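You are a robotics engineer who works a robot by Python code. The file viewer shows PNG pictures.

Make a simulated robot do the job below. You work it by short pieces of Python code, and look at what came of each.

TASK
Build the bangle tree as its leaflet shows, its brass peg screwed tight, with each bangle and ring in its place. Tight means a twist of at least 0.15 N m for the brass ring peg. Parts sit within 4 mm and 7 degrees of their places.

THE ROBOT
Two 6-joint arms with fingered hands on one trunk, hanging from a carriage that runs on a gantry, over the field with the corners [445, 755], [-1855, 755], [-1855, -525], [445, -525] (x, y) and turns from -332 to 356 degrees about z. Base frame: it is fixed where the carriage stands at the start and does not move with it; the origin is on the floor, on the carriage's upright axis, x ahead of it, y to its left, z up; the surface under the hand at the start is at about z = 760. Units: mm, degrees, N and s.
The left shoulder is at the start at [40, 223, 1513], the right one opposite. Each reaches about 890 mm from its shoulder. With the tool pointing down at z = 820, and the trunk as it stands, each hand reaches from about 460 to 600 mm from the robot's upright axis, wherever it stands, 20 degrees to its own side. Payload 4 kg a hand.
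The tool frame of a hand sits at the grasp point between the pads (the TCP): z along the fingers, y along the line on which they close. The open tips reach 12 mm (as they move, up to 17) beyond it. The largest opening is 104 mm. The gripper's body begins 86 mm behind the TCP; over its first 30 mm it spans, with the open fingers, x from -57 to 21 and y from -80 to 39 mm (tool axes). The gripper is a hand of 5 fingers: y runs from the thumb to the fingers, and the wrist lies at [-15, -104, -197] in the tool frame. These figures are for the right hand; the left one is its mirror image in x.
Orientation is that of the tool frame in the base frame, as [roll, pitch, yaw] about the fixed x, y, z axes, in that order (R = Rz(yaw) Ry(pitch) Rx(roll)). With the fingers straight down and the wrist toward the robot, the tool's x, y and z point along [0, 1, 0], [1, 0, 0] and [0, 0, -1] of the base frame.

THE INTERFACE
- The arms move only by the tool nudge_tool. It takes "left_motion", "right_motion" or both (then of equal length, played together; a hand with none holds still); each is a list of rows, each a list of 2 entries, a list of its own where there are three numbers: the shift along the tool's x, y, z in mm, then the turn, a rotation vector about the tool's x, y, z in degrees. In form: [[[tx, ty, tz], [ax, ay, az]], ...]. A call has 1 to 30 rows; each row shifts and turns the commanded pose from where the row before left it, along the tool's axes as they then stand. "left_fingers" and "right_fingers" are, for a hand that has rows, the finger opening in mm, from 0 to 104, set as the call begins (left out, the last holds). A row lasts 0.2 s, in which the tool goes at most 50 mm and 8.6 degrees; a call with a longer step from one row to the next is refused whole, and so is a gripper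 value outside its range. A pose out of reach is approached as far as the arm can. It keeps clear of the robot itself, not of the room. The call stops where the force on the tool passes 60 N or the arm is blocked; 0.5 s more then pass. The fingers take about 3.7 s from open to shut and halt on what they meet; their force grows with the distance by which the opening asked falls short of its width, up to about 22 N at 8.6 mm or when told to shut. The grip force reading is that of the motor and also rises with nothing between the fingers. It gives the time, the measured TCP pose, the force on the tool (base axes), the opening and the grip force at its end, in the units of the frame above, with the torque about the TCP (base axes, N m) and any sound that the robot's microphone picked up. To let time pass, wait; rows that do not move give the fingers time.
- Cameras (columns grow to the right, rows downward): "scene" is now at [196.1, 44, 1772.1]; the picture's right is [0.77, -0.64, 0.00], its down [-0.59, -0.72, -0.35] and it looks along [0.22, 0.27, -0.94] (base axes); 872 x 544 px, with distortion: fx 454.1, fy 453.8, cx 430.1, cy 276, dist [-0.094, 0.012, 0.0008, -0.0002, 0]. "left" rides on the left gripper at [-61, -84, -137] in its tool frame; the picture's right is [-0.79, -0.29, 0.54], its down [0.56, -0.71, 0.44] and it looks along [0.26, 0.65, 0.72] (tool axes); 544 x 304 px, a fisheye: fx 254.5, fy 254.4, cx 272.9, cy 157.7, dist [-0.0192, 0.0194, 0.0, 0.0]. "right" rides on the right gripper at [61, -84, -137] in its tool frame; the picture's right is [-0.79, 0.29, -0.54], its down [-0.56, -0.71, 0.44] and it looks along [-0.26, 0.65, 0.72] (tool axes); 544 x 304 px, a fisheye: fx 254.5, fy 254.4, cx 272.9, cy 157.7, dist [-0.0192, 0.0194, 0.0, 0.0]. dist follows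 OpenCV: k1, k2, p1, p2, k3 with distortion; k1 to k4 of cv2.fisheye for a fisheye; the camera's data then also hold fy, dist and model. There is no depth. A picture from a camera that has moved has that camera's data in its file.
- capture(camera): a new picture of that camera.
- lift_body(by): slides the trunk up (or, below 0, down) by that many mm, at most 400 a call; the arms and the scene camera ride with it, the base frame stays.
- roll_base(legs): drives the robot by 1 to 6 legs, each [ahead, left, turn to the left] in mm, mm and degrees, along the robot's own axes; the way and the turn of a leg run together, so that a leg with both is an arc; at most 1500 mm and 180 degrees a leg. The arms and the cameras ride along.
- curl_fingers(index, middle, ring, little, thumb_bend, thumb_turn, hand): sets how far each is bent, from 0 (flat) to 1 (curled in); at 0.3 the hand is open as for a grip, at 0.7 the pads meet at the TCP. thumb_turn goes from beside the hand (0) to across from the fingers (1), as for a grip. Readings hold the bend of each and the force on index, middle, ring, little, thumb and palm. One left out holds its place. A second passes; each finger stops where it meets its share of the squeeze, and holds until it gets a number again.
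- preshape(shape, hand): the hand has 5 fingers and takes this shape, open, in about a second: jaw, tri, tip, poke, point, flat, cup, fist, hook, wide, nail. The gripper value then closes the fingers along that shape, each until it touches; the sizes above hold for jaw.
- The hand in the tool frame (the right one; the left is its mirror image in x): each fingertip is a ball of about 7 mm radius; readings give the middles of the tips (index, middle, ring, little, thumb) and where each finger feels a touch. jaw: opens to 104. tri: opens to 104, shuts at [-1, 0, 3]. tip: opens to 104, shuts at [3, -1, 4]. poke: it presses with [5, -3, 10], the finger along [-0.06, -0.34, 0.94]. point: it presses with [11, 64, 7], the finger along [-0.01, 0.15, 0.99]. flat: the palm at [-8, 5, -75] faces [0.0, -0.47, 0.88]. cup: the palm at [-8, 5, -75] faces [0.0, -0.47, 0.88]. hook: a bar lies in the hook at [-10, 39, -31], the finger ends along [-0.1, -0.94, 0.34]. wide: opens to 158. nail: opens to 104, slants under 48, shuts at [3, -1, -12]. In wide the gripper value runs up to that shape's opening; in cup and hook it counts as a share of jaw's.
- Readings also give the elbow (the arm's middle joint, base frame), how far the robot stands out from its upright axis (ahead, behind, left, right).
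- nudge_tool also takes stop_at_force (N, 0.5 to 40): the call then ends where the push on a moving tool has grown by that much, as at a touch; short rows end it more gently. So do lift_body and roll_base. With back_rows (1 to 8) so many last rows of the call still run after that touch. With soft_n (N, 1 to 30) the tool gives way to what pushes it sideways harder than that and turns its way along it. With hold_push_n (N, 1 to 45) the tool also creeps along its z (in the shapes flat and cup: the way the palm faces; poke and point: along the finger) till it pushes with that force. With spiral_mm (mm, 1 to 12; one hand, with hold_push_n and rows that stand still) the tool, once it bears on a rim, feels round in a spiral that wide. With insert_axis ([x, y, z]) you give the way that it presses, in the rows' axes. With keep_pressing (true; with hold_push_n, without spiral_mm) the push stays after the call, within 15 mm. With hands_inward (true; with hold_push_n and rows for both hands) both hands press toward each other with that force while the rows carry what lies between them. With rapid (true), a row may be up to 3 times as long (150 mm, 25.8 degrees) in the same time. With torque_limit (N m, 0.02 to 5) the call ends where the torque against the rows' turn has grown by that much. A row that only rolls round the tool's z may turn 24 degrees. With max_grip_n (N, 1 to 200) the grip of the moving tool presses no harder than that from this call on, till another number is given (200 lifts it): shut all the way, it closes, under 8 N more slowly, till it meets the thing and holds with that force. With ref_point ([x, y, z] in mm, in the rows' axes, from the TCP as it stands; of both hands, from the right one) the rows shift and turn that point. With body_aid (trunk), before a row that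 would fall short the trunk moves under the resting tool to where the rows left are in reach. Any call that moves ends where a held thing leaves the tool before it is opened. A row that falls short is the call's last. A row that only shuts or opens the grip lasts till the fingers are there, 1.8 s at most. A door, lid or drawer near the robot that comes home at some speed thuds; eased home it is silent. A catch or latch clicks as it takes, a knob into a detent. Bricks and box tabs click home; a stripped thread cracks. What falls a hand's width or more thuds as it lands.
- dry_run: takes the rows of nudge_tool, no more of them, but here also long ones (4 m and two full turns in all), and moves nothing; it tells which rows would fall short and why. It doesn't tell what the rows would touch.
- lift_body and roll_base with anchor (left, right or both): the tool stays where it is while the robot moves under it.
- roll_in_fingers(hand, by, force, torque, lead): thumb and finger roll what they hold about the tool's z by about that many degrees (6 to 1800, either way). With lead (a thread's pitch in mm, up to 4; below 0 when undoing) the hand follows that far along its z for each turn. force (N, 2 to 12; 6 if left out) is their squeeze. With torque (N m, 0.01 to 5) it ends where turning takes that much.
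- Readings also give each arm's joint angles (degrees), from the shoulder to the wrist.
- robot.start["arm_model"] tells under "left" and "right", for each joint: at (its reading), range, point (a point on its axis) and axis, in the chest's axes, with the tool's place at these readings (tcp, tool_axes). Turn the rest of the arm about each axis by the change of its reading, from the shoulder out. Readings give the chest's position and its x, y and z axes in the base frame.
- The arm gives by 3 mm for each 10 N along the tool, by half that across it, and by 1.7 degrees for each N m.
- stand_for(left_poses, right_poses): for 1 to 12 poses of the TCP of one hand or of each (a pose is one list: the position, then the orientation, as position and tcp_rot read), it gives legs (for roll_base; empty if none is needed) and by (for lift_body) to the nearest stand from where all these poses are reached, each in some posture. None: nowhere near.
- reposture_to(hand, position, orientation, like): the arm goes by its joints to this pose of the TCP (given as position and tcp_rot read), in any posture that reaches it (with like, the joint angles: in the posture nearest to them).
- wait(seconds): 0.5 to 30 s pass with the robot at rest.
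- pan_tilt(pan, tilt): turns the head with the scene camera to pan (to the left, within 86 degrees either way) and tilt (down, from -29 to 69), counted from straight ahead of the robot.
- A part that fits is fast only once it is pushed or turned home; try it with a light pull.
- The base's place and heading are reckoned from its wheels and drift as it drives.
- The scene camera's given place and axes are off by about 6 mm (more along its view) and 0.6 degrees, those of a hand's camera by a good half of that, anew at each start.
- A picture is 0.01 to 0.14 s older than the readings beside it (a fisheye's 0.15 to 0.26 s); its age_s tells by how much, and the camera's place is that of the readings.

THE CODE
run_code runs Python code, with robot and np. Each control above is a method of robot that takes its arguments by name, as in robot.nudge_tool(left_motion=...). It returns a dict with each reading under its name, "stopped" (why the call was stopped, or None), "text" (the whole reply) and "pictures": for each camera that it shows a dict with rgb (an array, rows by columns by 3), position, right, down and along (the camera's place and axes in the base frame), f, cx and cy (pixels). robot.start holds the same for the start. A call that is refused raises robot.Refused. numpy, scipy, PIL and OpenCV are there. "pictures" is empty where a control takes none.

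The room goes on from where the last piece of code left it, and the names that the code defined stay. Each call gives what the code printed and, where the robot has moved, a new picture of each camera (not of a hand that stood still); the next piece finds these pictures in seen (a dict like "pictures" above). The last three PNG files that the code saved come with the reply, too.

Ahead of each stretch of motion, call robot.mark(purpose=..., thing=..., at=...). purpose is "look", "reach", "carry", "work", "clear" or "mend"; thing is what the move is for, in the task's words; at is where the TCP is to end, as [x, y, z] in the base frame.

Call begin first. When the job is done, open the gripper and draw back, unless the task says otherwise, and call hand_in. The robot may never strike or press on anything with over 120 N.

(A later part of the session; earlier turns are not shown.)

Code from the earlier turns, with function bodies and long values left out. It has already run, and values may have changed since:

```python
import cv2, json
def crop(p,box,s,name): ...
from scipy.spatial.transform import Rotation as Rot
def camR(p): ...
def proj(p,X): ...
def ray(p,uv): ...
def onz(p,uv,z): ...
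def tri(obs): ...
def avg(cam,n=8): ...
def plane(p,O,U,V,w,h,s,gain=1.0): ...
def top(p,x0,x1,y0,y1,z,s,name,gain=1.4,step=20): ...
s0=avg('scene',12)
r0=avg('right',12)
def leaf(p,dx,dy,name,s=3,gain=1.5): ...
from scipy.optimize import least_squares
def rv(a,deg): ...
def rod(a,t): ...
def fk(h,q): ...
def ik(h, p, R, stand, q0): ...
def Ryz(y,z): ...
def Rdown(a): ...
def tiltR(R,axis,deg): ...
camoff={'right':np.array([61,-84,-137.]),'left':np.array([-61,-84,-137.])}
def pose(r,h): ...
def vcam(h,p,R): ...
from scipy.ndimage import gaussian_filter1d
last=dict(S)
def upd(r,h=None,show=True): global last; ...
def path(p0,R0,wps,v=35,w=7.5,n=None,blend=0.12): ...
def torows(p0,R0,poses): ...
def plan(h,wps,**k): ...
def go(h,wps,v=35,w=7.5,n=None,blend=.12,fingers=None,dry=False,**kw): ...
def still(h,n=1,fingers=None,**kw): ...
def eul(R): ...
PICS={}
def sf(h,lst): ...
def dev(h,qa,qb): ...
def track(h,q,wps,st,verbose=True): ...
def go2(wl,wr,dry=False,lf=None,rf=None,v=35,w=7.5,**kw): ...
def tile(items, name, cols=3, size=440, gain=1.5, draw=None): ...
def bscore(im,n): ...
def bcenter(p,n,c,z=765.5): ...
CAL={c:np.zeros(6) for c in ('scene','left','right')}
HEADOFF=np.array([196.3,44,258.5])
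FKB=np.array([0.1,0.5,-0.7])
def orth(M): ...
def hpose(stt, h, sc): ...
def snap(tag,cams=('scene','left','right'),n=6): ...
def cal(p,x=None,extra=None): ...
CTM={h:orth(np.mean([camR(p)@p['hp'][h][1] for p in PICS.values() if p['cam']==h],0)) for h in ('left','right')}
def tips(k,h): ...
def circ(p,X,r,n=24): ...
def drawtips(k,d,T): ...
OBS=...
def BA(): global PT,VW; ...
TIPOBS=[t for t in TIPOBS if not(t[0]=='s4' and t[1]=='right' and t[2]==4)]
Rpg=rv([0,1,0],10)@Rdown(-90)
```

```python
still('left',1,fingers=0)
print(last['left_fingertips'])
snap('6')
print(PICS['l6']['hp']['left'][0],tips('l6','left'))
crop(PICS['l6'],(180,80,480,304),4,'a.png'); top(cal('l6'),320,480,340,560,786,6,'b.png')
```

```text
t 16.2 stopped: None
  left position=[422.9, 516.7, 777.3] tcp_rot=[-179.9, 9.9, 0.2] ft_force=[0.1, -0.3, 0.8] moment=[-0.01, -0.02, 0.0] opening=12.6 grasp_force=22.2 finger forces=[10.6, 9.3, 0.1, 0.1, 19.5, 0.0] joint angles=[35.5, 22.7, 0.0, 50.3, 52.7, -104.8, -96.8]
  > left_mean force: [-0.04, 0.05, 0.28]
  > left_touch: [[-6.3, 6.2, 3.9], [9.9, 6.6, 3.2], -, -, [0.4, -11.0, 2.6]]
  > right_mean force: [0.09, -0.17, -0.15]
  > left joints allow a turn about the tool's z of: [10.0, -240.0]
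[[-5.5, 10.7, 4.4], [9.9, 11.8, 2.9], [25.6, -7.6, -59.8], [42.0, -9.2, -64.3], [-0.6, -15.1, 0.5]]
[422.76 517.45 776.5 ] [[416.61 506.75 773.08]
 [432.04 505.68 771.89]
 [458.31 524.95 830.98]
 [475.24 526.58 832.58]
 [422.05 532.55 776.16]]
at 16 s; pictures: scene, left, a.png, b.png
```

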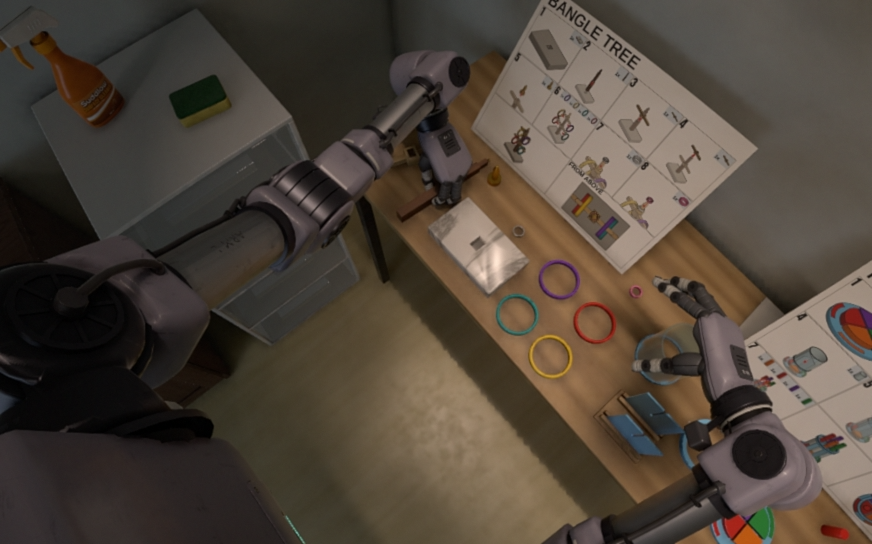

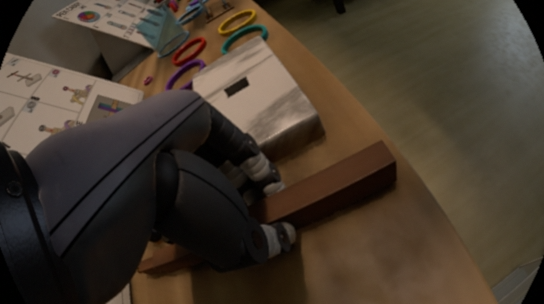

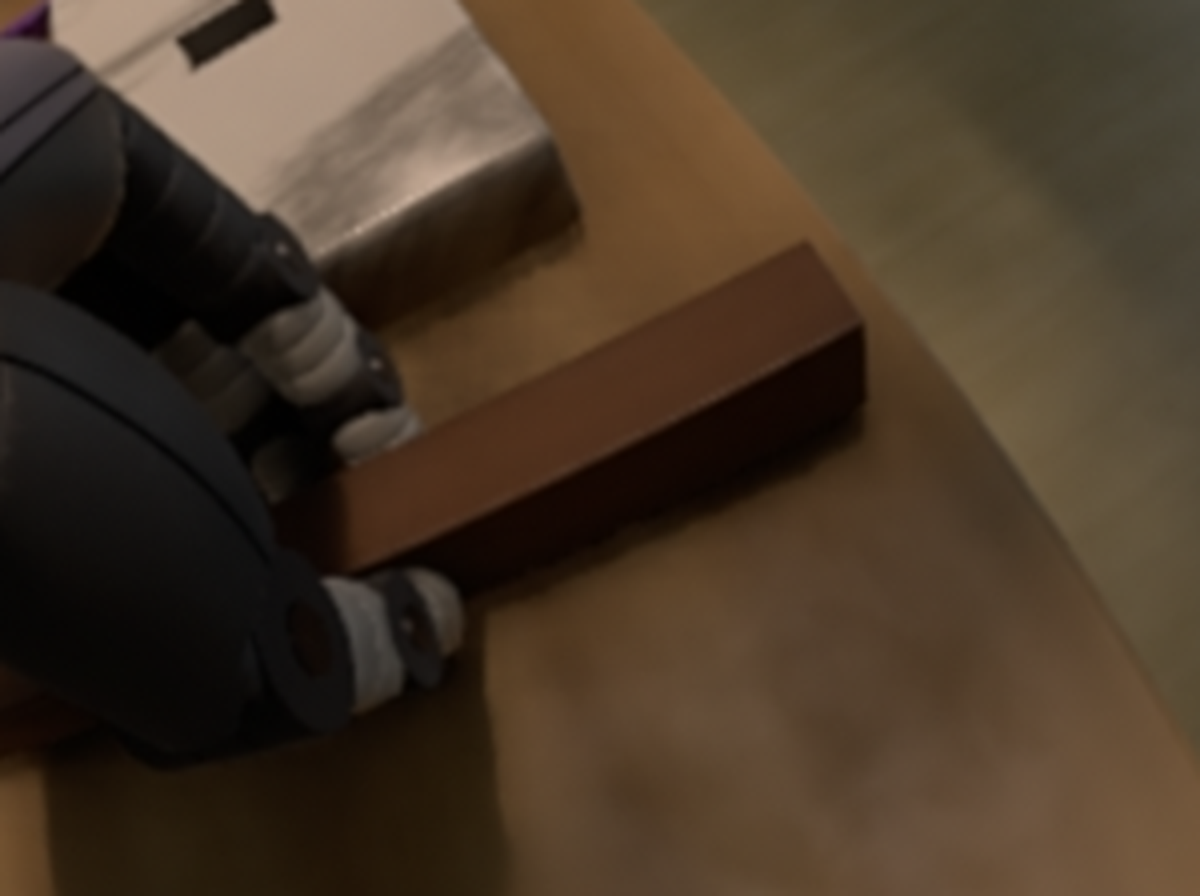

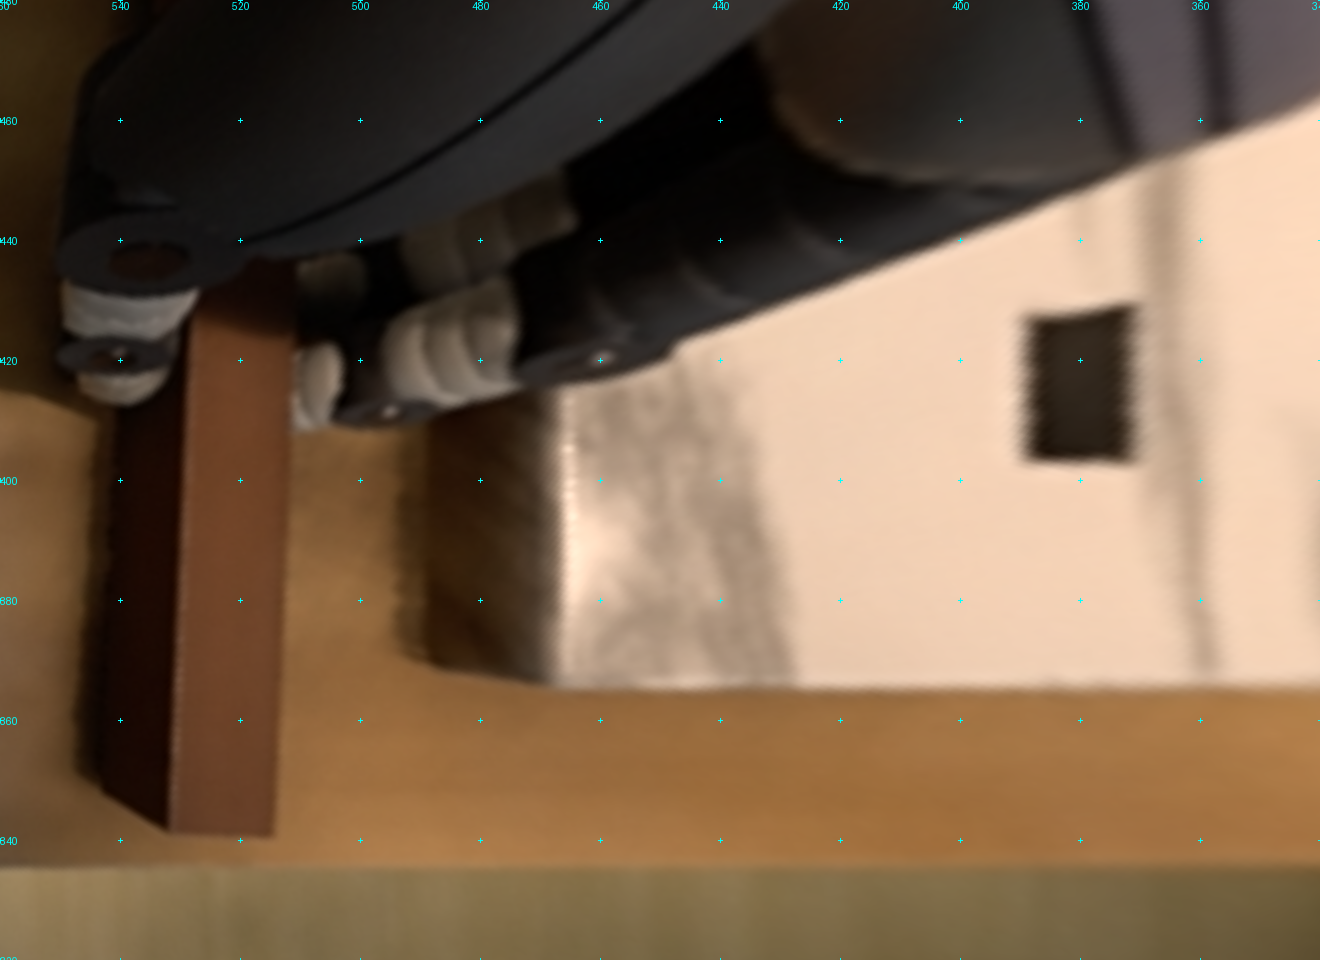

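```python
from scipy.ndimage import map_coordinates
print('base shift',cv2.phaseCorrelate(PICS['s4']['f32'][225:295,455:535].mean(2),PICS['s6']['f32'][225:295,455:535].mean(2)),cv2.phaseCorrelate(PICS['l5']['f32'][60:110,200:280].mean(2),PICS['l6']['f32'][60:110,200:280].mean(2)))
def edgepts(p,A,B,n=8,rng=3.0,pol=0,m=.12,thr=3,chan=None):
    img=p['f32'] if chan is None else chan
    t=np.linspace(m,1-m,n)[:,None]; X=A+(B-A)*t; uv=proj(p,X); tg=proj(p,X+(B-A)*.01)-uv; tg/=np.linalg.norm(tg,axis=1)[:,None]; nr=np.c_[-tg[:,1],tg[:,0]]
    s=np.arange(-rng-1,rng+1.01,.1); out=[]
    for i in range(n):
        q=uv[i]+s[:,None]*nr[i]
        if q.min()<1 or q[:,0].max()>img.shape[1]-2 or q[:,1].max()>img.shape[0]-2: continue
        v=cv2.remap(img,q[None,:,0].astype(np.float32),q[None,:,1].astype(np.float32),cv2.INTER_CUBIC)[0].reshape(len(s),-1)
        g=np.linalg.norm(gaussian_filter1d(v,5,axis=0,order=1,mode='nearest'),axis=1)*10; g=g[10:-10]; j=g.argmax()
        if 0<j<len(g)-1 and g[j]>thr: out.append((float(t[i,0]),uv[i]+s[j+10]*nr[i],nr[i]))
    return out
def edgefit(pics,segs,x0,sig,rngs=(3,2,1.5),n=8,thr=2,extra=None):
    # segs(x) -> {view: [(A,B),...]}
    x=np.array(x0,float); x0=x.copy()
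    for rng in rngs:
        sg=segs(x); M={k:[edgepts(pics[k],np.array(A,float),np.array(B,float),n,rng,thr=thr) for A,B in sg[k]] for k in sg}
        def f(x):
            sg=segs(x); r=[]
            for k in sg:
                for (A,B),ms in zip(sg[k],M[k]):
                    if not ms: continue
                    t=np.array([m[0] for m in ms])[:,None]; r.append(((proj(pics[k],np.array(A)+(np.array(B)-np.array(A))*t)-[m[1] for m in ms])*[m[2] for m in ms]).sum(1)/.3)
            return np.concatenate(r+[(x-x0)/sig]+([extra(x)] if extra else []))
        s=least_squares(f,x,loss='cauchy',f_scale=1.5); x=s.x
    return x,np.median(np.abs(s.fun))*.3
def rect(c,a,b,yaw=0):
    R=rv([0,0,1],yaw+1e-9); P=[np.array(c)+R@[i*a/2,j*b/2,0] for i,j in ((1,1),(1,-1),(-1,-1),(-1,1))]; return [(P[i],P[(i+1)%4]) for i in range(4)]
OBS=[o for o in OBS if o[1]!='sock']
for k in ('s0','s2','s4','l0','l1','l3','l4','l5','l6','r1','r2','r3','r4'):
    p=cal(k); y0={'l5':380,'l6':380,'l4':384.5}.get(k,385.5)
    x,e=edgefit({k:p},lambda x:{k:rect([x[0],x[1],786],24.6+x[2],18.6+x[3])},[415.5,y0,0,0],[5,5,1,1],n=6)
    print(k,x,round(e,2)); OBS.append((k,'sock',proj(p,[x[0],x[1],786])[0]))
tile([('l0',291,246,12),('l1',342,180,12),('l3',397,241,12),('l4',391,193,20),('l5',382,151,25),('l6',389,159,25),('r4',82,170,12),('s4',402,219,12),('r2',111,224,12)],'a.png',gain=2)
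```

```text
base shift ((-0.2299601897830641, 0.28973843007337763), 1.0292078508271112) ((-0.6573951197157726, -0.03056987727392979), 0.8563161854743957)
s0 [414.15 386.55  -0.48  -0.69] 0.07
s2 [415.38 386.3   -0.73  -0.67] 0.09
s4 [415.49 386.08  -0.76  -0.56] 0.07
l0 [414.41 386.24  -2.2   -0.38] 0.05
l1 [413.34 386.87  -4.35  -0.6 ] 0.1
l3 [415.71 385.44   0.19  -0.92] 0.09
l4 [415.08 386.71  -0.32  -1.25] 0.05
l5 [416.18 380.39   0.7   -1.34] 0.09
l6 [415.49 380.13   0.23  -1.1 ] 0.09
r1 [415.13 387.31   2.31   0.13] 0.07
r2 [414.53 386.74  -0.13  -0.78] 0.12
r3 [416.26 390.97   0.05  -1.76] 0.1
r4 [415.25 386.58   0.44  -0.54] 0.11
at 16 s; pictures: a.png
```

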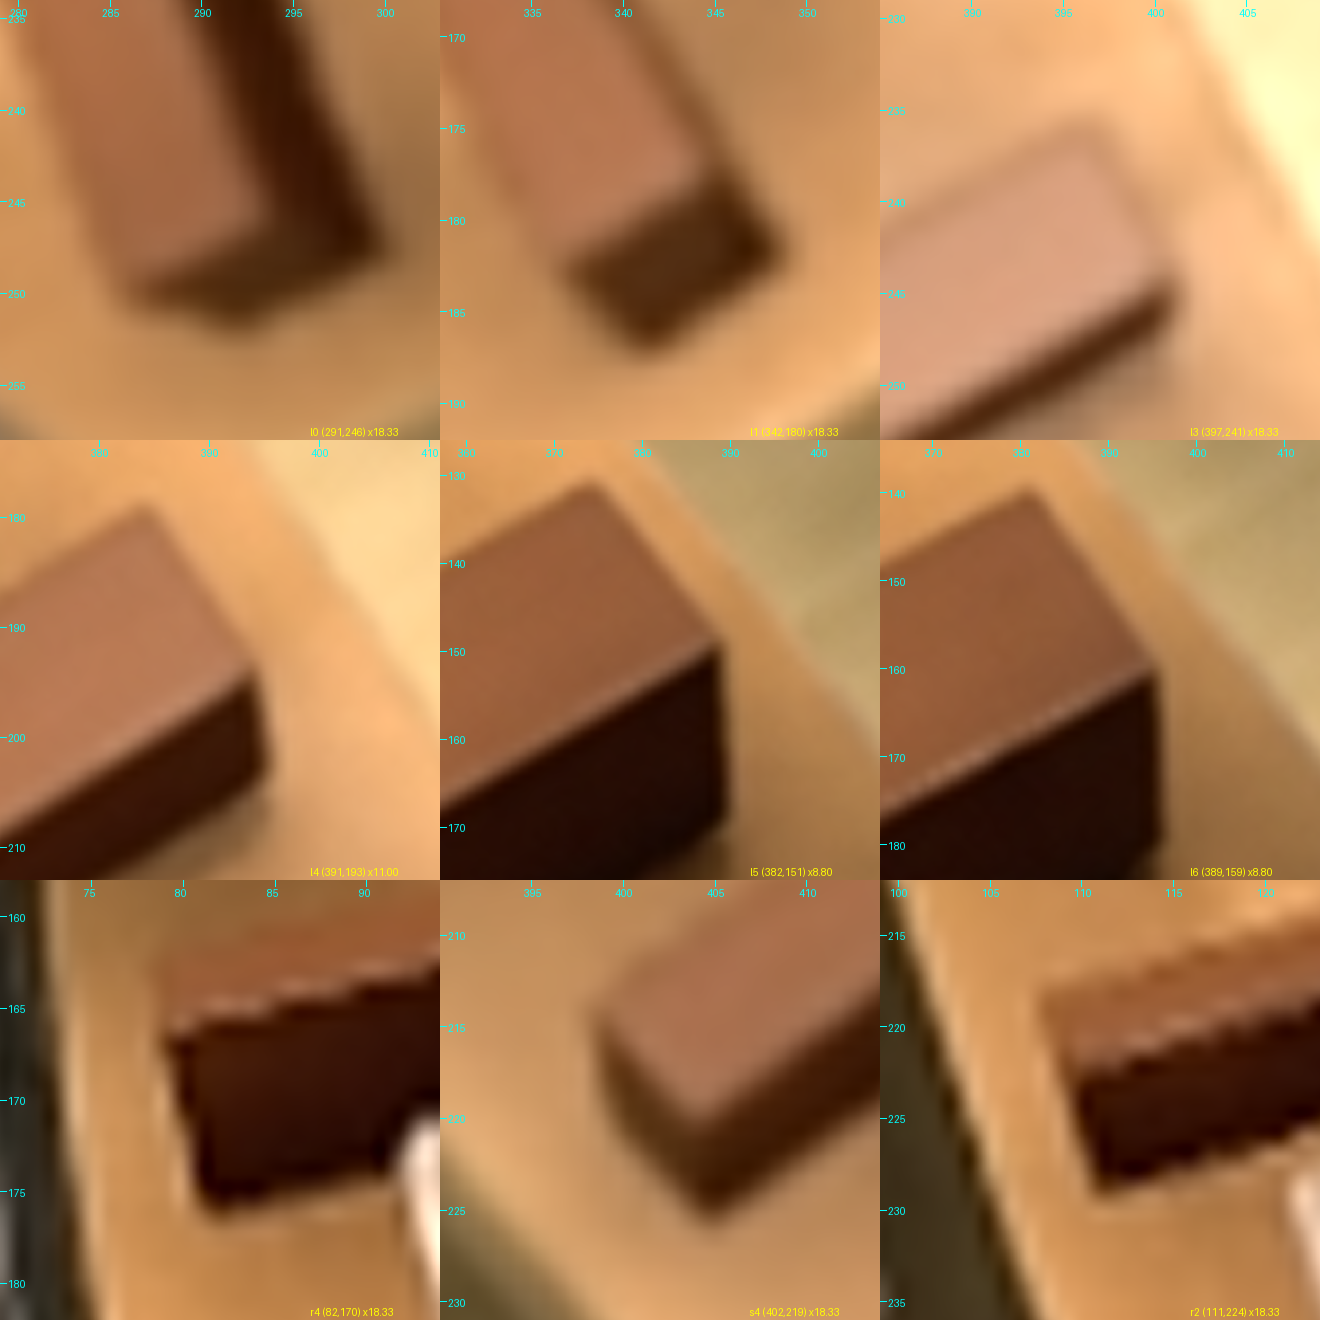

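```python
add={'l0':dict(pTL=(285.3,250.2),pTR=(293.9,246.2),pBR=(300.3,248.0),pBL=(292.3,252.3)),
'l1':dict(pTL=(336.3,182.3),pTR=(345.0,177.3),pBR=(349.2,181.9),pBL=(341.2,187.5)),
'l3':dict(pTR=(396.6,235.0),pTL=(401.3,244.0)),'l4':dict(pTR=(384.6,178.8),pTL=(394.2,194.2),pBL=(395.4,203.6)),
'l5':dict(pTR=(374.6,130.8),pTL=(388.9,149.4),pBL=(389.8,169.2)),'r4':dict(pTR=(78.9,166.6),pBR=(81.2,176.5)),
's4':dict(pTL=(398.2,214.3),pTR=(404.0,220.4),pBR=(404.7,226.0)),'r2':dict(pTL=(107.4,218.0),pTR=(109.3,222.6),pBR=(111.0,229.4))}
OBS+=[(k,n,np.array(uv)) for k,d in add.items() for n,uv in d.items()]
OBS=[o for o in OBS if not (o[0] in('r3','l1','l0') and o[1]=='sock')]
BA()
for k in VW: print(k,VW[k])
for k,n,uv in OBS:
    if k in('l4','l5','l6'): print(k,n,proj(cal(k),PT[n])[0]-uv)
for k in ('l4','l5','l6'):
    a,R=PICS[k]['hp']['left']; print(k,a,PICS[k]['position']-R@camoff['left'])
top(cal('l5'),320,560,80,320,765.5,3,'a.png');top(cal('l4'),320,560,80,320,765.5,3,'b.png')
```

```text
rms 0.36013893147254494 [ 0.57  0.77 -0.27  0.16  0.29 -0.85 -0.1  -0.71  0.15  0.23 -0.39  0.1   0.73 -0.56 -0.3  -0.73  0.19 -0.21  0.07 -0.22  0.57 -1.53]
scene [-1.39 -3.23  4.73 -0.55 -0.22 -0.1 ]
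left [ 2.14 -0.28  4.12  0.05 -0.24  0.15]
right [-0.07  1.12 -1.28  0.17  0.03 -0.32]
FL [464.7  471.16 785.2 ]
FR [464.49 301.89 785.75]
NL [366.68 469.48 785.72]
NR [366.54 301.85 784.31]
lbr [589.32 177.15 765.56]
ltl [ 735.2   597.22 1027.14]
pBL [341.44 524.83 760.23]
pBR [341.26 507.91 759.99]
pTL [341.31 524.93 784.99]
pTR [340.96 507.41 784.52]
pink [584.32 137.74 766.13]
purple [490.39 244.49 767.66]
red [482.11 146.31 766.97]
silver [498.54 361.96 766.13]
sock [415.15 385.96 788.23]
teal [385.53 245.17 767.9 ]
yellow [379.2  154.06 768.33]
l0 [-0.2  -0.02  0.09  0.01 -0.02  0.06]
l1 [ 0.13 -0.18 -0.09  0.04  0.04 -0.  ]
l3 [ 0.06 -0.11  0.21 -0.07 -0.05 -0.14]
l4 [-0.98 -0.71 -0.26  0.06 -0.05  0.01]
l5 [ 0.4   0.87  0.06 -0.02  0.03  0.04]
l6 [ 0.13  0.6   0.17 -0.05  0.01 -0.  ]
r0 [-0.02  0.05 -0.23 -0.02 -0.02 -0.  ]
r1 [ 0.12  0.26  0.02 -0.01  0.01 -0.03]
r2 [ 0.03 -0.04  0.1   0.    0.04 -0.  ]
r4 [-0.03 -0.27  0.01  0.02 -0.02 -0.01]
s0 [ 0.11 -0.01  0.01  0.    0.01 -0.01]
s2 [-0.01  0.14  0.   -0.01 -0.    0.  ]
s4 [-0.19  0.06 -0.02 -0.   -0.01  0.01]
l4 FL [-1.87 -0.94]
l4 NL [-1.82 -1.02]
l4 NR [-1.26 -0.42]
l4 yellow [-0.16 -1.1 ]
l4 sock [-1.1  -1.18]
l5 sock [0.83 0.72]
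l6 sock [0.29 1.22]
l4 pTR [-1.03 -0.96]
l4 pTL [-0.9  -1.03]
l4 pBL [-0.48 -0.94]
l5 pTR [0.82 1.75]
l5 pTL [0.65 1.73]
l5 pBL [0.47 1.5 ]
l4 [421.1  520.22 855.23] [420.24 519.01 857.18]
l5 [423.6  518.55 777.26] [422.59 520.22 778.29]
l6 [422.76 517.45 776.5 ] [421.84 517.36 776.83]
at 16 s; pictures: a.png, b.png
```

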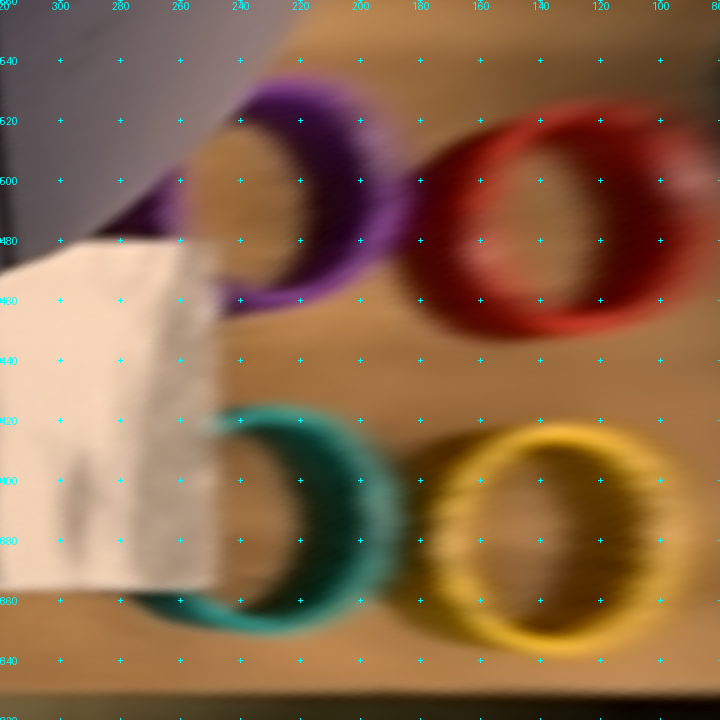

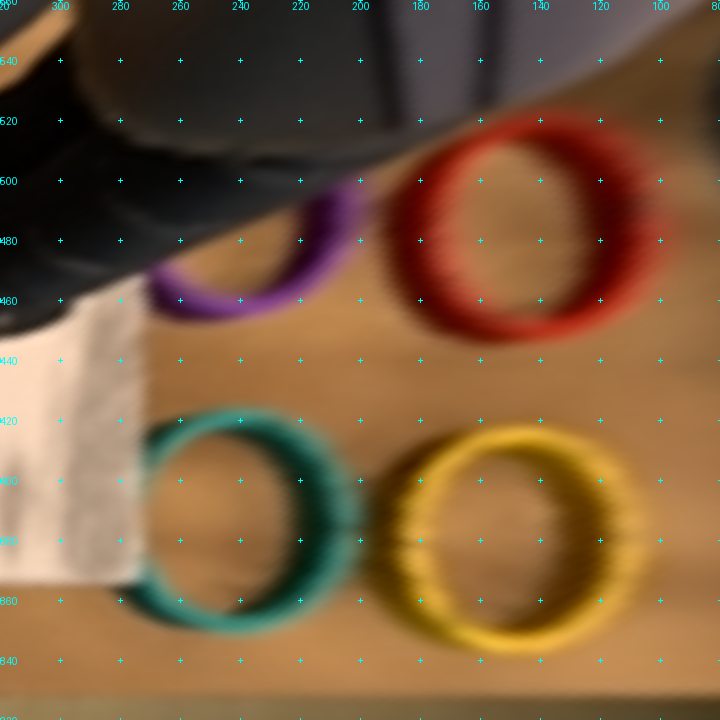

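```python
hp,hR=PICS['l6']['hp']['left']
# object frame: x = 24 mm side, y = 18 mm side, z = axis; origin bottom centre
Ro=rv([0,0,1],-2.2)@rv([0,1,0],90); po=np.array([341.2,523,773.])
G=(hR.T@(po-hp),hR.T@Ro)
def hand_for(G,p,R):
    Rh=R@G[1].T; return np.array(p,float)-Rh@G[0],Rh
SOCK=np.array([415.2,386,788.])
pa,Ra=hand_for(G,SOCK+[0,0,9],np.eye(3)); print(pa)
wps=[(hp+[0,0,55],None),(pa+[0,0,25],Ra),(pa,Ra)]
r=go('left',wps,dry=True)
if 'every row' in r['text']:
    robot.mark(purpose='carry',thing='post into the socket of the base',at=[float(x) for x in pa-[0,0,28]])
    go('left',wps,v=30)
    snap('7')
    crop(PICS['l7'],(260,80,480,260),5,'a.png'); crop(PICS['r7'],(70,120,190,230),8,'b.png')
```

```text
[411.7  383.58 878.71]
16 every row is in reach
left fingertips at the last pose, as now bent (base frame): [[415.0, 373.0, 871.0], [417.0, 372.0, 887.0], [357.0, 392.0, 913.0], [355.0, 396.0, 930.0], [414.0, 400.0, 876.0]]
t 19.8 stopped: None
  left position=[411.6, 383.5, 877.5] tcp_rot=[166.7, -79.6, 13.1] ft_force=[-0.9, 0.6, -0.4] moment=[0.0, 0.03, 0.0] opening=11.7 grasp_force=21.3 finger forces=[11.1, 9.2, 0.1, 0.0, 20.2, 0.0] joint angles=[-20.1, 29.4, 0.0, 116.3, 96.2, -26.8, -151.5]
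  > left_touch: [[-5.7, 6.2, 3.9], [9.9, 7.7, 2.9], -, -, [0.0, -11.3, 3.1]]
  > left joints allow a turn about the tool's z of: [70.0, 0.0]
at 20 s; pictures: scene, left, a.png, b.png
```

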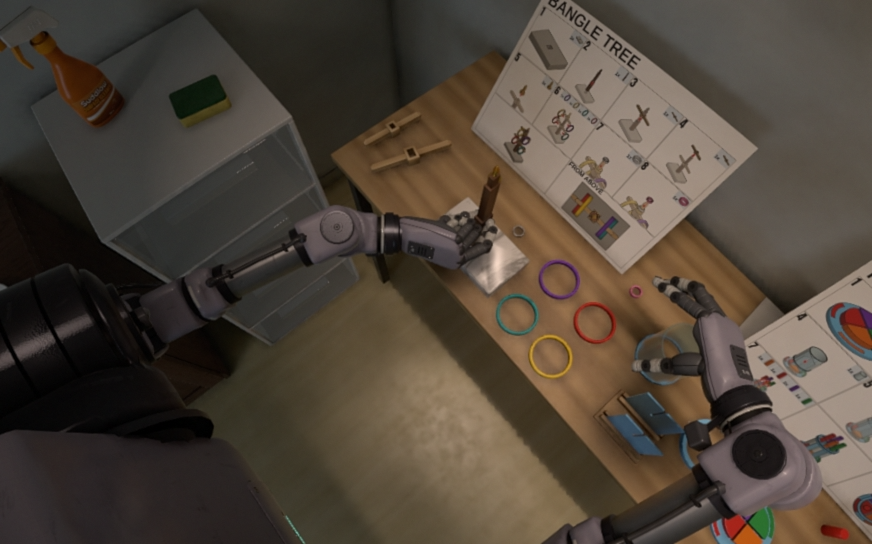

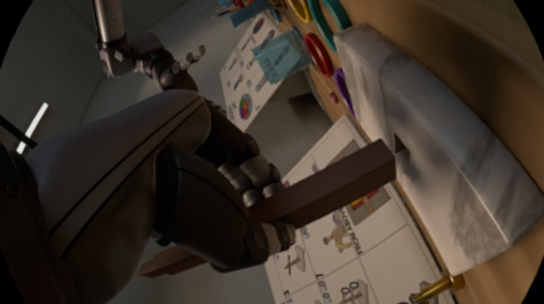

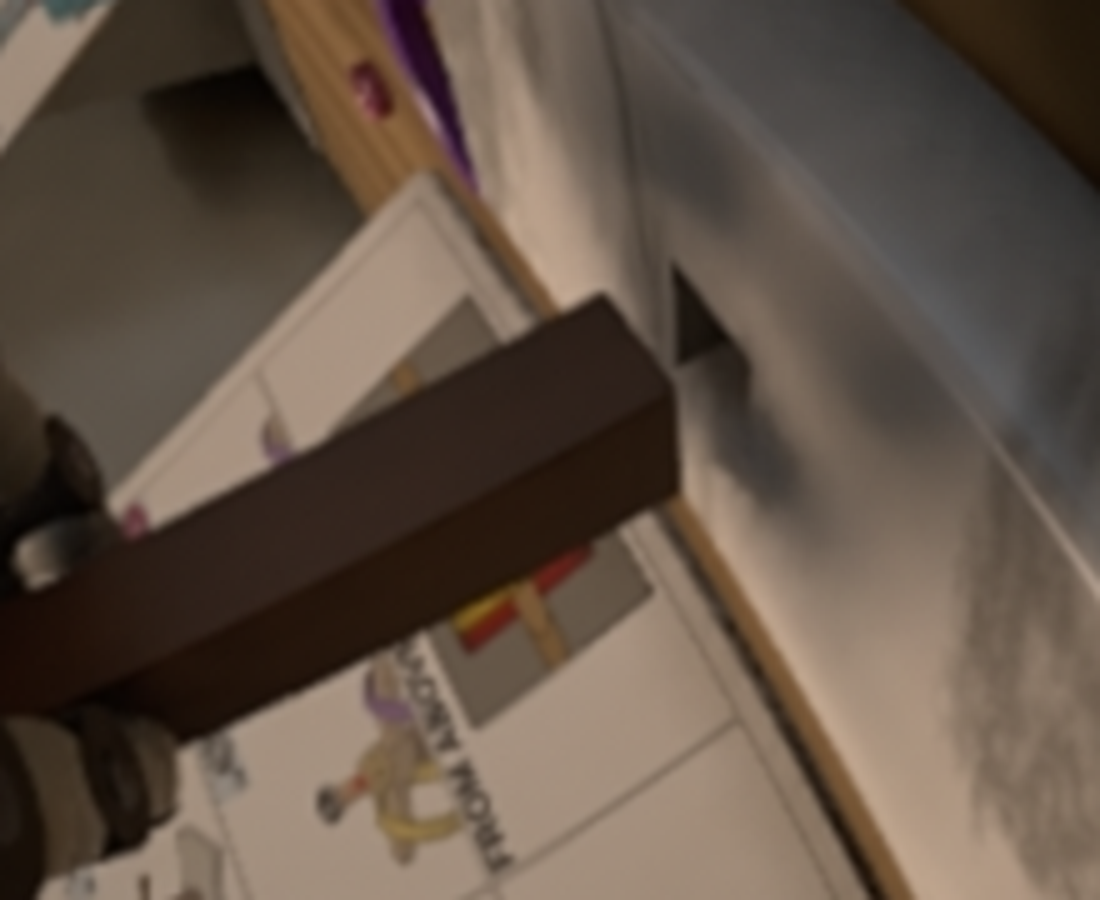

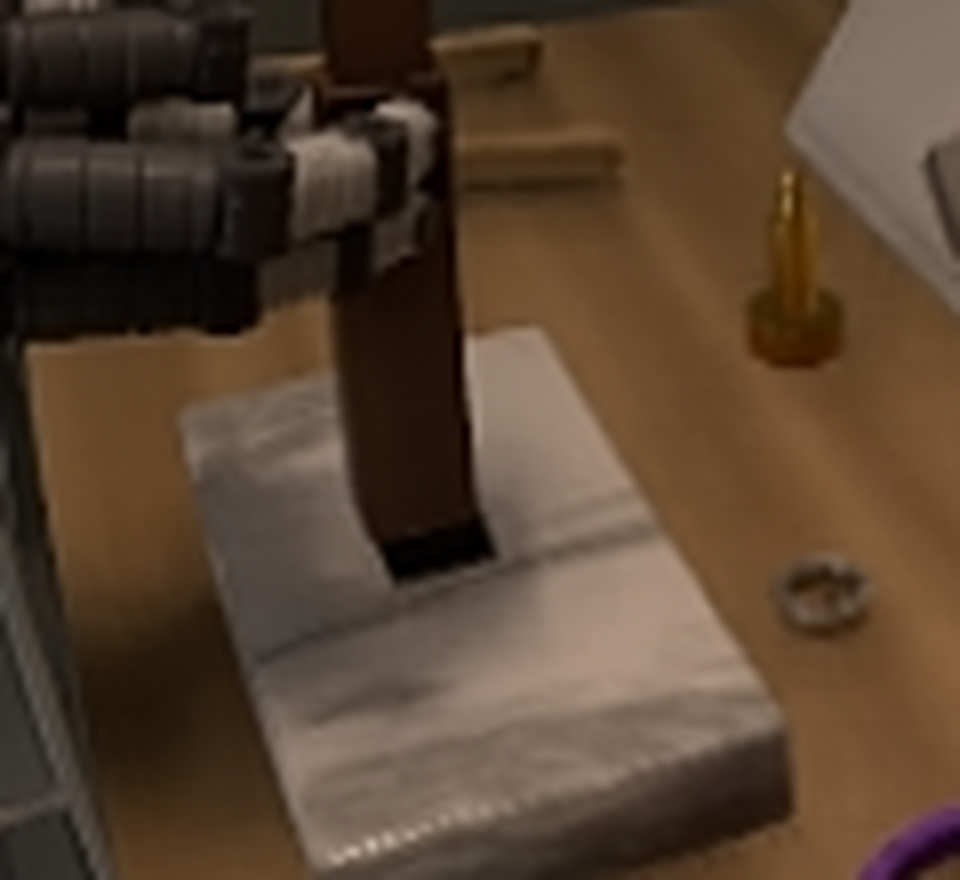

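```python
def RV(v): return Rot.from_rotvec(np.radians(v)).as_matrix()
def boxseg(p,R,a,b,z0,z1,cam,ends=(1,1),zr=None):
    # visible edges of a box (object x size a, y size b, z0..z1)
    c=R.T@(cam-p); out=[]
    vx={s:s*c[0]>a/2 for s in (1,-1)}; vy={s:s*c[1]>b/2 for s in (1,-1)}; vz={z0:c[2]<z0,z1:c[2]>z1}
    za,zb=zr or (z0,z1)
    for i in (1,-1):
        for j in (1,-1):
            if vx[i] or vy[j]: out.append(([i*a/2,j*b/2,za],[i*a/2,j*b/2,zb]))
    for z,e in zip((z0,z1),ends):
        if not e: continue
        for s in (1,-1):
            if vx[s] or vz[z]: out.append(([s*a/2,-b/2,z],[s*a/2,b/2,z]))
            if vy[s] or vz[z]: out.append(([-a/2,s*b/2,z],[a/2,s*b/2,z]))
    return [(p+R@A,p+R@B) for A,B in out]
def drawer(cams,sg,col=(0,255,0)):
    def dr(k,d,T):
        for A,B in sg.get(k,[]): d.line([tuple(x) for x in T(proj(cams[k],np.linspace(A,B,6)))],fill=col)
    return dr
C7={k:cal(k) for k in ('l7','r7','s7')}
hp,hR=PICS['l7']['hp']['left']; p0=hp+hR@G[0]; print(p0)
def segs(x):
    p=x[:3];R=RV(x[3:6]); o={}
    o['l7']=boxseg(p,R,24+x[6],18+x[6],0,100,C7['l7']['position'],(1,0),(0,70))
    o['r7']=boxseg(p,R,24+x[6],18+x[6],0,100,C7['r7']['position'],(1,0),(0,65))+boxseg(p,R,20+x[7],14+x[7],100,190,C7['r7']['position'],(0,0))
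    o['s7']=boxseg(p,R,20+x[7],14+x[7],100,190,C7['s7']['position'],(0,0))
    return o
x,e=edgefit(C7,segs,[*p0,0,0,0,0,0],[3,3,3,2,2,2,1,1],n=10); print(x,e)
sg=segs(x)
for k in('l7','r7'): sg[k]+=rect(SOCK,24.6,18.6)
tile([('l7',392,160,28),('r7',122,182,16),('r7',118,100,45),('s7',490,190,32),('l7',170,258,35),('l7',330,190,70)],'a.png',draw=drawer(C7,sg),gain=2)
# socket corners in l7
print(onz(C7['l7'],[(260+673/5-.4,80+260/5-.4),(260+749/5-.4,80+360/5-.4),(260+677/5-.4,80+367/5-.4)],788))
```

```text
[414.63 386.31 796.06]
[412.36 386.27 795.7    0.08   1.55   3.43  -0.17  -0.74] 0.1909201795106609
[[395.29 381.4  788.  ]
 [395.23 398.3  788.  ]
 [418.94 381.5  788.  ]]
at 20 s; pictures: a.png
```

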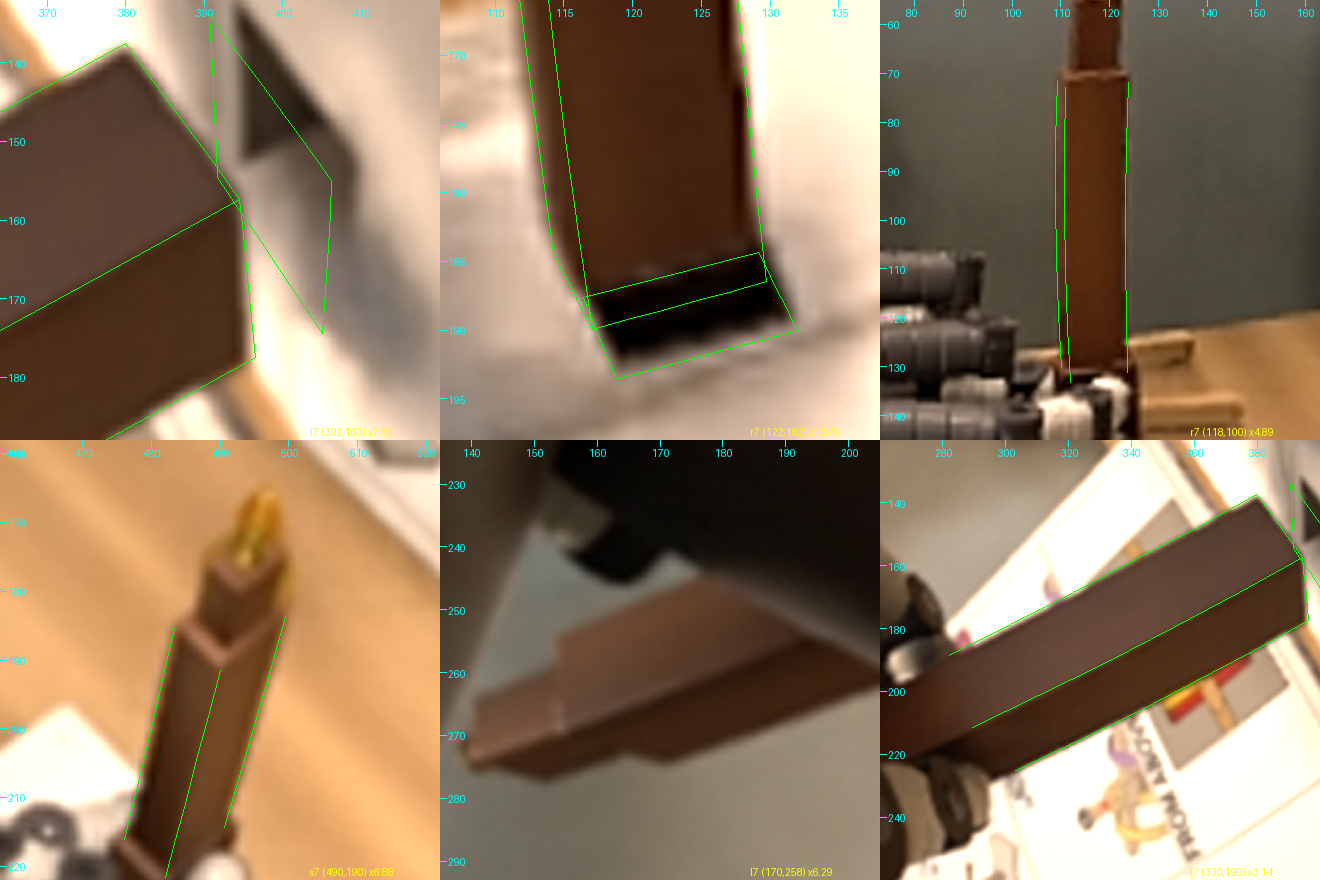

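```python
cs=onz(C7['l7'],[(260+749/5-.4,80+360/5-.4),(260+677/5-.4,80+367/5-.4)],788).mean(0)
OBS+=[('l7','sock',proj(C7['l7'],cs)[0]),('l7','pink',np.array([260+372/5-.4,80+90/5-.4])),('l7','lbr',np.array([260+428/5-.4,80+170/5-.4]))]
BA()
for k in ('l4','l5','l6','l7'): print(k,VW[k])
C7={k:cal(k,extra=VW.get(k)) for k in ('l7','r7','s7')}
def segs(x):
    p=x[:3];R=RV(x[3:6]); o={}
    o['l7']=boxseg(p,R,24+x[6],18+x[6],0,100,C7['l7']['position'],(1,0),(0,70))+boxseg(p,R,20+x[7],14+x[7],100,190,C7['l7']['position'],(0,0),(160,190))
    o['r7']=boxseg(p,R,24+x[6],18+x[6],0,100,C7['r7']['position'],(1,0),(0,65))+boxseg(p,R,20+x[7],14+x[7],100,190,C7['r7']['position'],(0,0))
    o['s7']=boxseg(p,R,20+x[7],14+x[7],100,190,C7['s7']['position'],(0,0))
    return o
x,e=edgefit(C7,segs,x,[3,3,3,3,3,6,1,1],n=12,thr=1); print(x,e)
sg=segs(x)
for k in('l7','r7'): sg[k]+=rect(PT['sock'],24.6,18.6)
tile([('l7',392,160,28),('r7',122,182,16),('r7',118,80,45),('s7',490,190,32),('l7',170,258,35),('l7',330,190,70)],'a.png',draw=drawer(C7,sg),gain=2)
```

```text
rms 0.35340351379907464 [ 0.69  0.53 -0.42  0.15  0.13 -1.53 -0.5  -1.13  0.1   0.02 -0.41 -0.05  0.38 -0.77 -0.08 -0.71  0.35 -0.37  0.26 -0.31  0.31 -1.96]
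scene [-0.87 -4.24  5.53 -0.63 -0.25 -0.02]
left [ 1.83 -0.31  5.51 -0.02 -0.15  0.22]
right [-0.18  0.83 -1.01  0.08  0.07 -0.35]
FL [464.86 470.96 784.09]
FR [464.58 301.83 784.54]
NL [366.89 469.4  784.68]
NR [366.63 301.95 783.12]
lbr [589.91 176.98 762.89]
ltl [ 736.32  597.13 1025.07]
pBL [341.76 524.74 759.34]
pBR [341.53 507.96 758.78]
pTL [341.64 524.81 784.1 ]
pTR [341.26 507.31 783.55]
pink [584.57 137.2  763.78]
purple [490.4  244.4  766.44]
red [482.12 146.12 765.45]
silver [498.67 361.83 764.86]
sock [415.22 385.9  786.91]
teal [385.55 245.19 766.71]
yellow [379.22 153.98 766.77]
l4 [-0.73 -0.51 -0.39  0.06 -0.05  0.01]
l5 [ 0.65  1.17 -0.05 -0.03  0.04  0.04]
l6 [ 0.24  0.78  0.22 -0.06  0.02 -0.  ]
l7 [-0.38  0.56  0.26 -0.06 -0.03  0.01]
[412.29 386.42 797.23  -0.01   1.93   3.22  -0.31  -0.71] 0.20561276933894126
at 20 s; pictures: a.png
```

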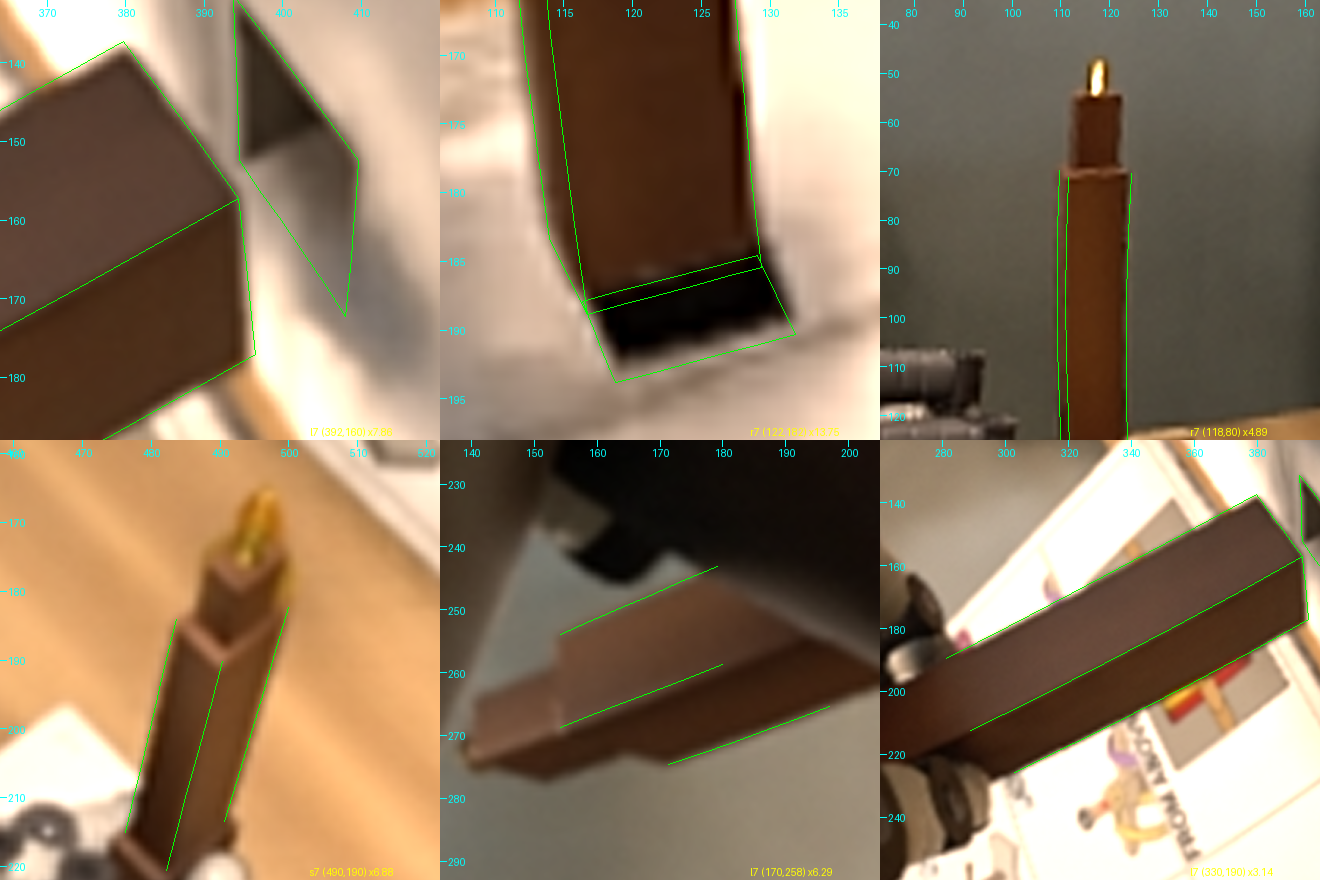

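```python
SOCK=PT['sock'].copy()
def correct(h,pcur,Rcur,ptgt,Rtgt,key=None):
    # new TCP target so that the held object goes from its measured pose to the target
    p,R=pose(last,h); pf=PICS[key]['hp'][h][0] if key else p
    D=Rtgt@Rcur.T; return np.array(ptgt)+D@(pf-pcur)+(p-pf),D@R
xp=x.copy()
pt,Rt=correct('left',x[:3],RV(x[3:6]),SOCK+[0,0,2.5],RV([0,0,-.2]),'l7')
go('left',[(pt,Rt)],v=6,w=2.5)
snap('8')
C7={k:cal(k[0]+'8',extra=VW.get(k)) for k in ('l7','r7','s7')}
x,e=edgefit(C7,segs,[*(SOCK+[0,0,2.5]),0,0,0,-.3,-.7],[3,3,3,3,3,6,.3,.3],n=12,thr=1); print(x,e)
sg=segs(x)
for k in('l7','r7'): sg[k]+=rect(PT['sock'],24.6,18.6)
ren=lambda d,t:{k[0]+t:v for k,v in d.items()}
tile([('l8',392,160,32),('r8',122,186,16),('r8',118,80,45)],'a.png',draw=drawer(ren(C7,'8'),ren(sg,'8')),gain=2)
tile([('l8',392,160,32),('r8',122,186,16)],'b.png',cols=2,size=640,gain=2)
```

```text
t 20.8 stopped: None
  left position=[413.0, 382.8, 868.9] tcp_rot=[163.9, -81.3, 12.4] ft_force=[0.3, 0.3, -0.3] moment=[-0.01, 0.01, -0.02] opening=11.7 grasp_force=21.8 finger forces=[11.0, 9.2, 0.1, 0.0, 20.3, 0.0] joint angles=[-18.3, 31.7, 0.0, 111.3, 109.6, -30.4, -164.1]
  > left_touch: [[-6.3, 6.8, 3.8], [10.4, 7.4, 2.9], -, -, [0.0, -11.1, 2.6]]
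  > left joints allow a turn about the tool's z of: [70.0, -10.0]
[415.12 385.83 788.86  -0.09   0.36  -0.66  -0.21  -0.79] 0.21281767219895242
at 21 s; pictures: scene, left, a.png, b.png
```

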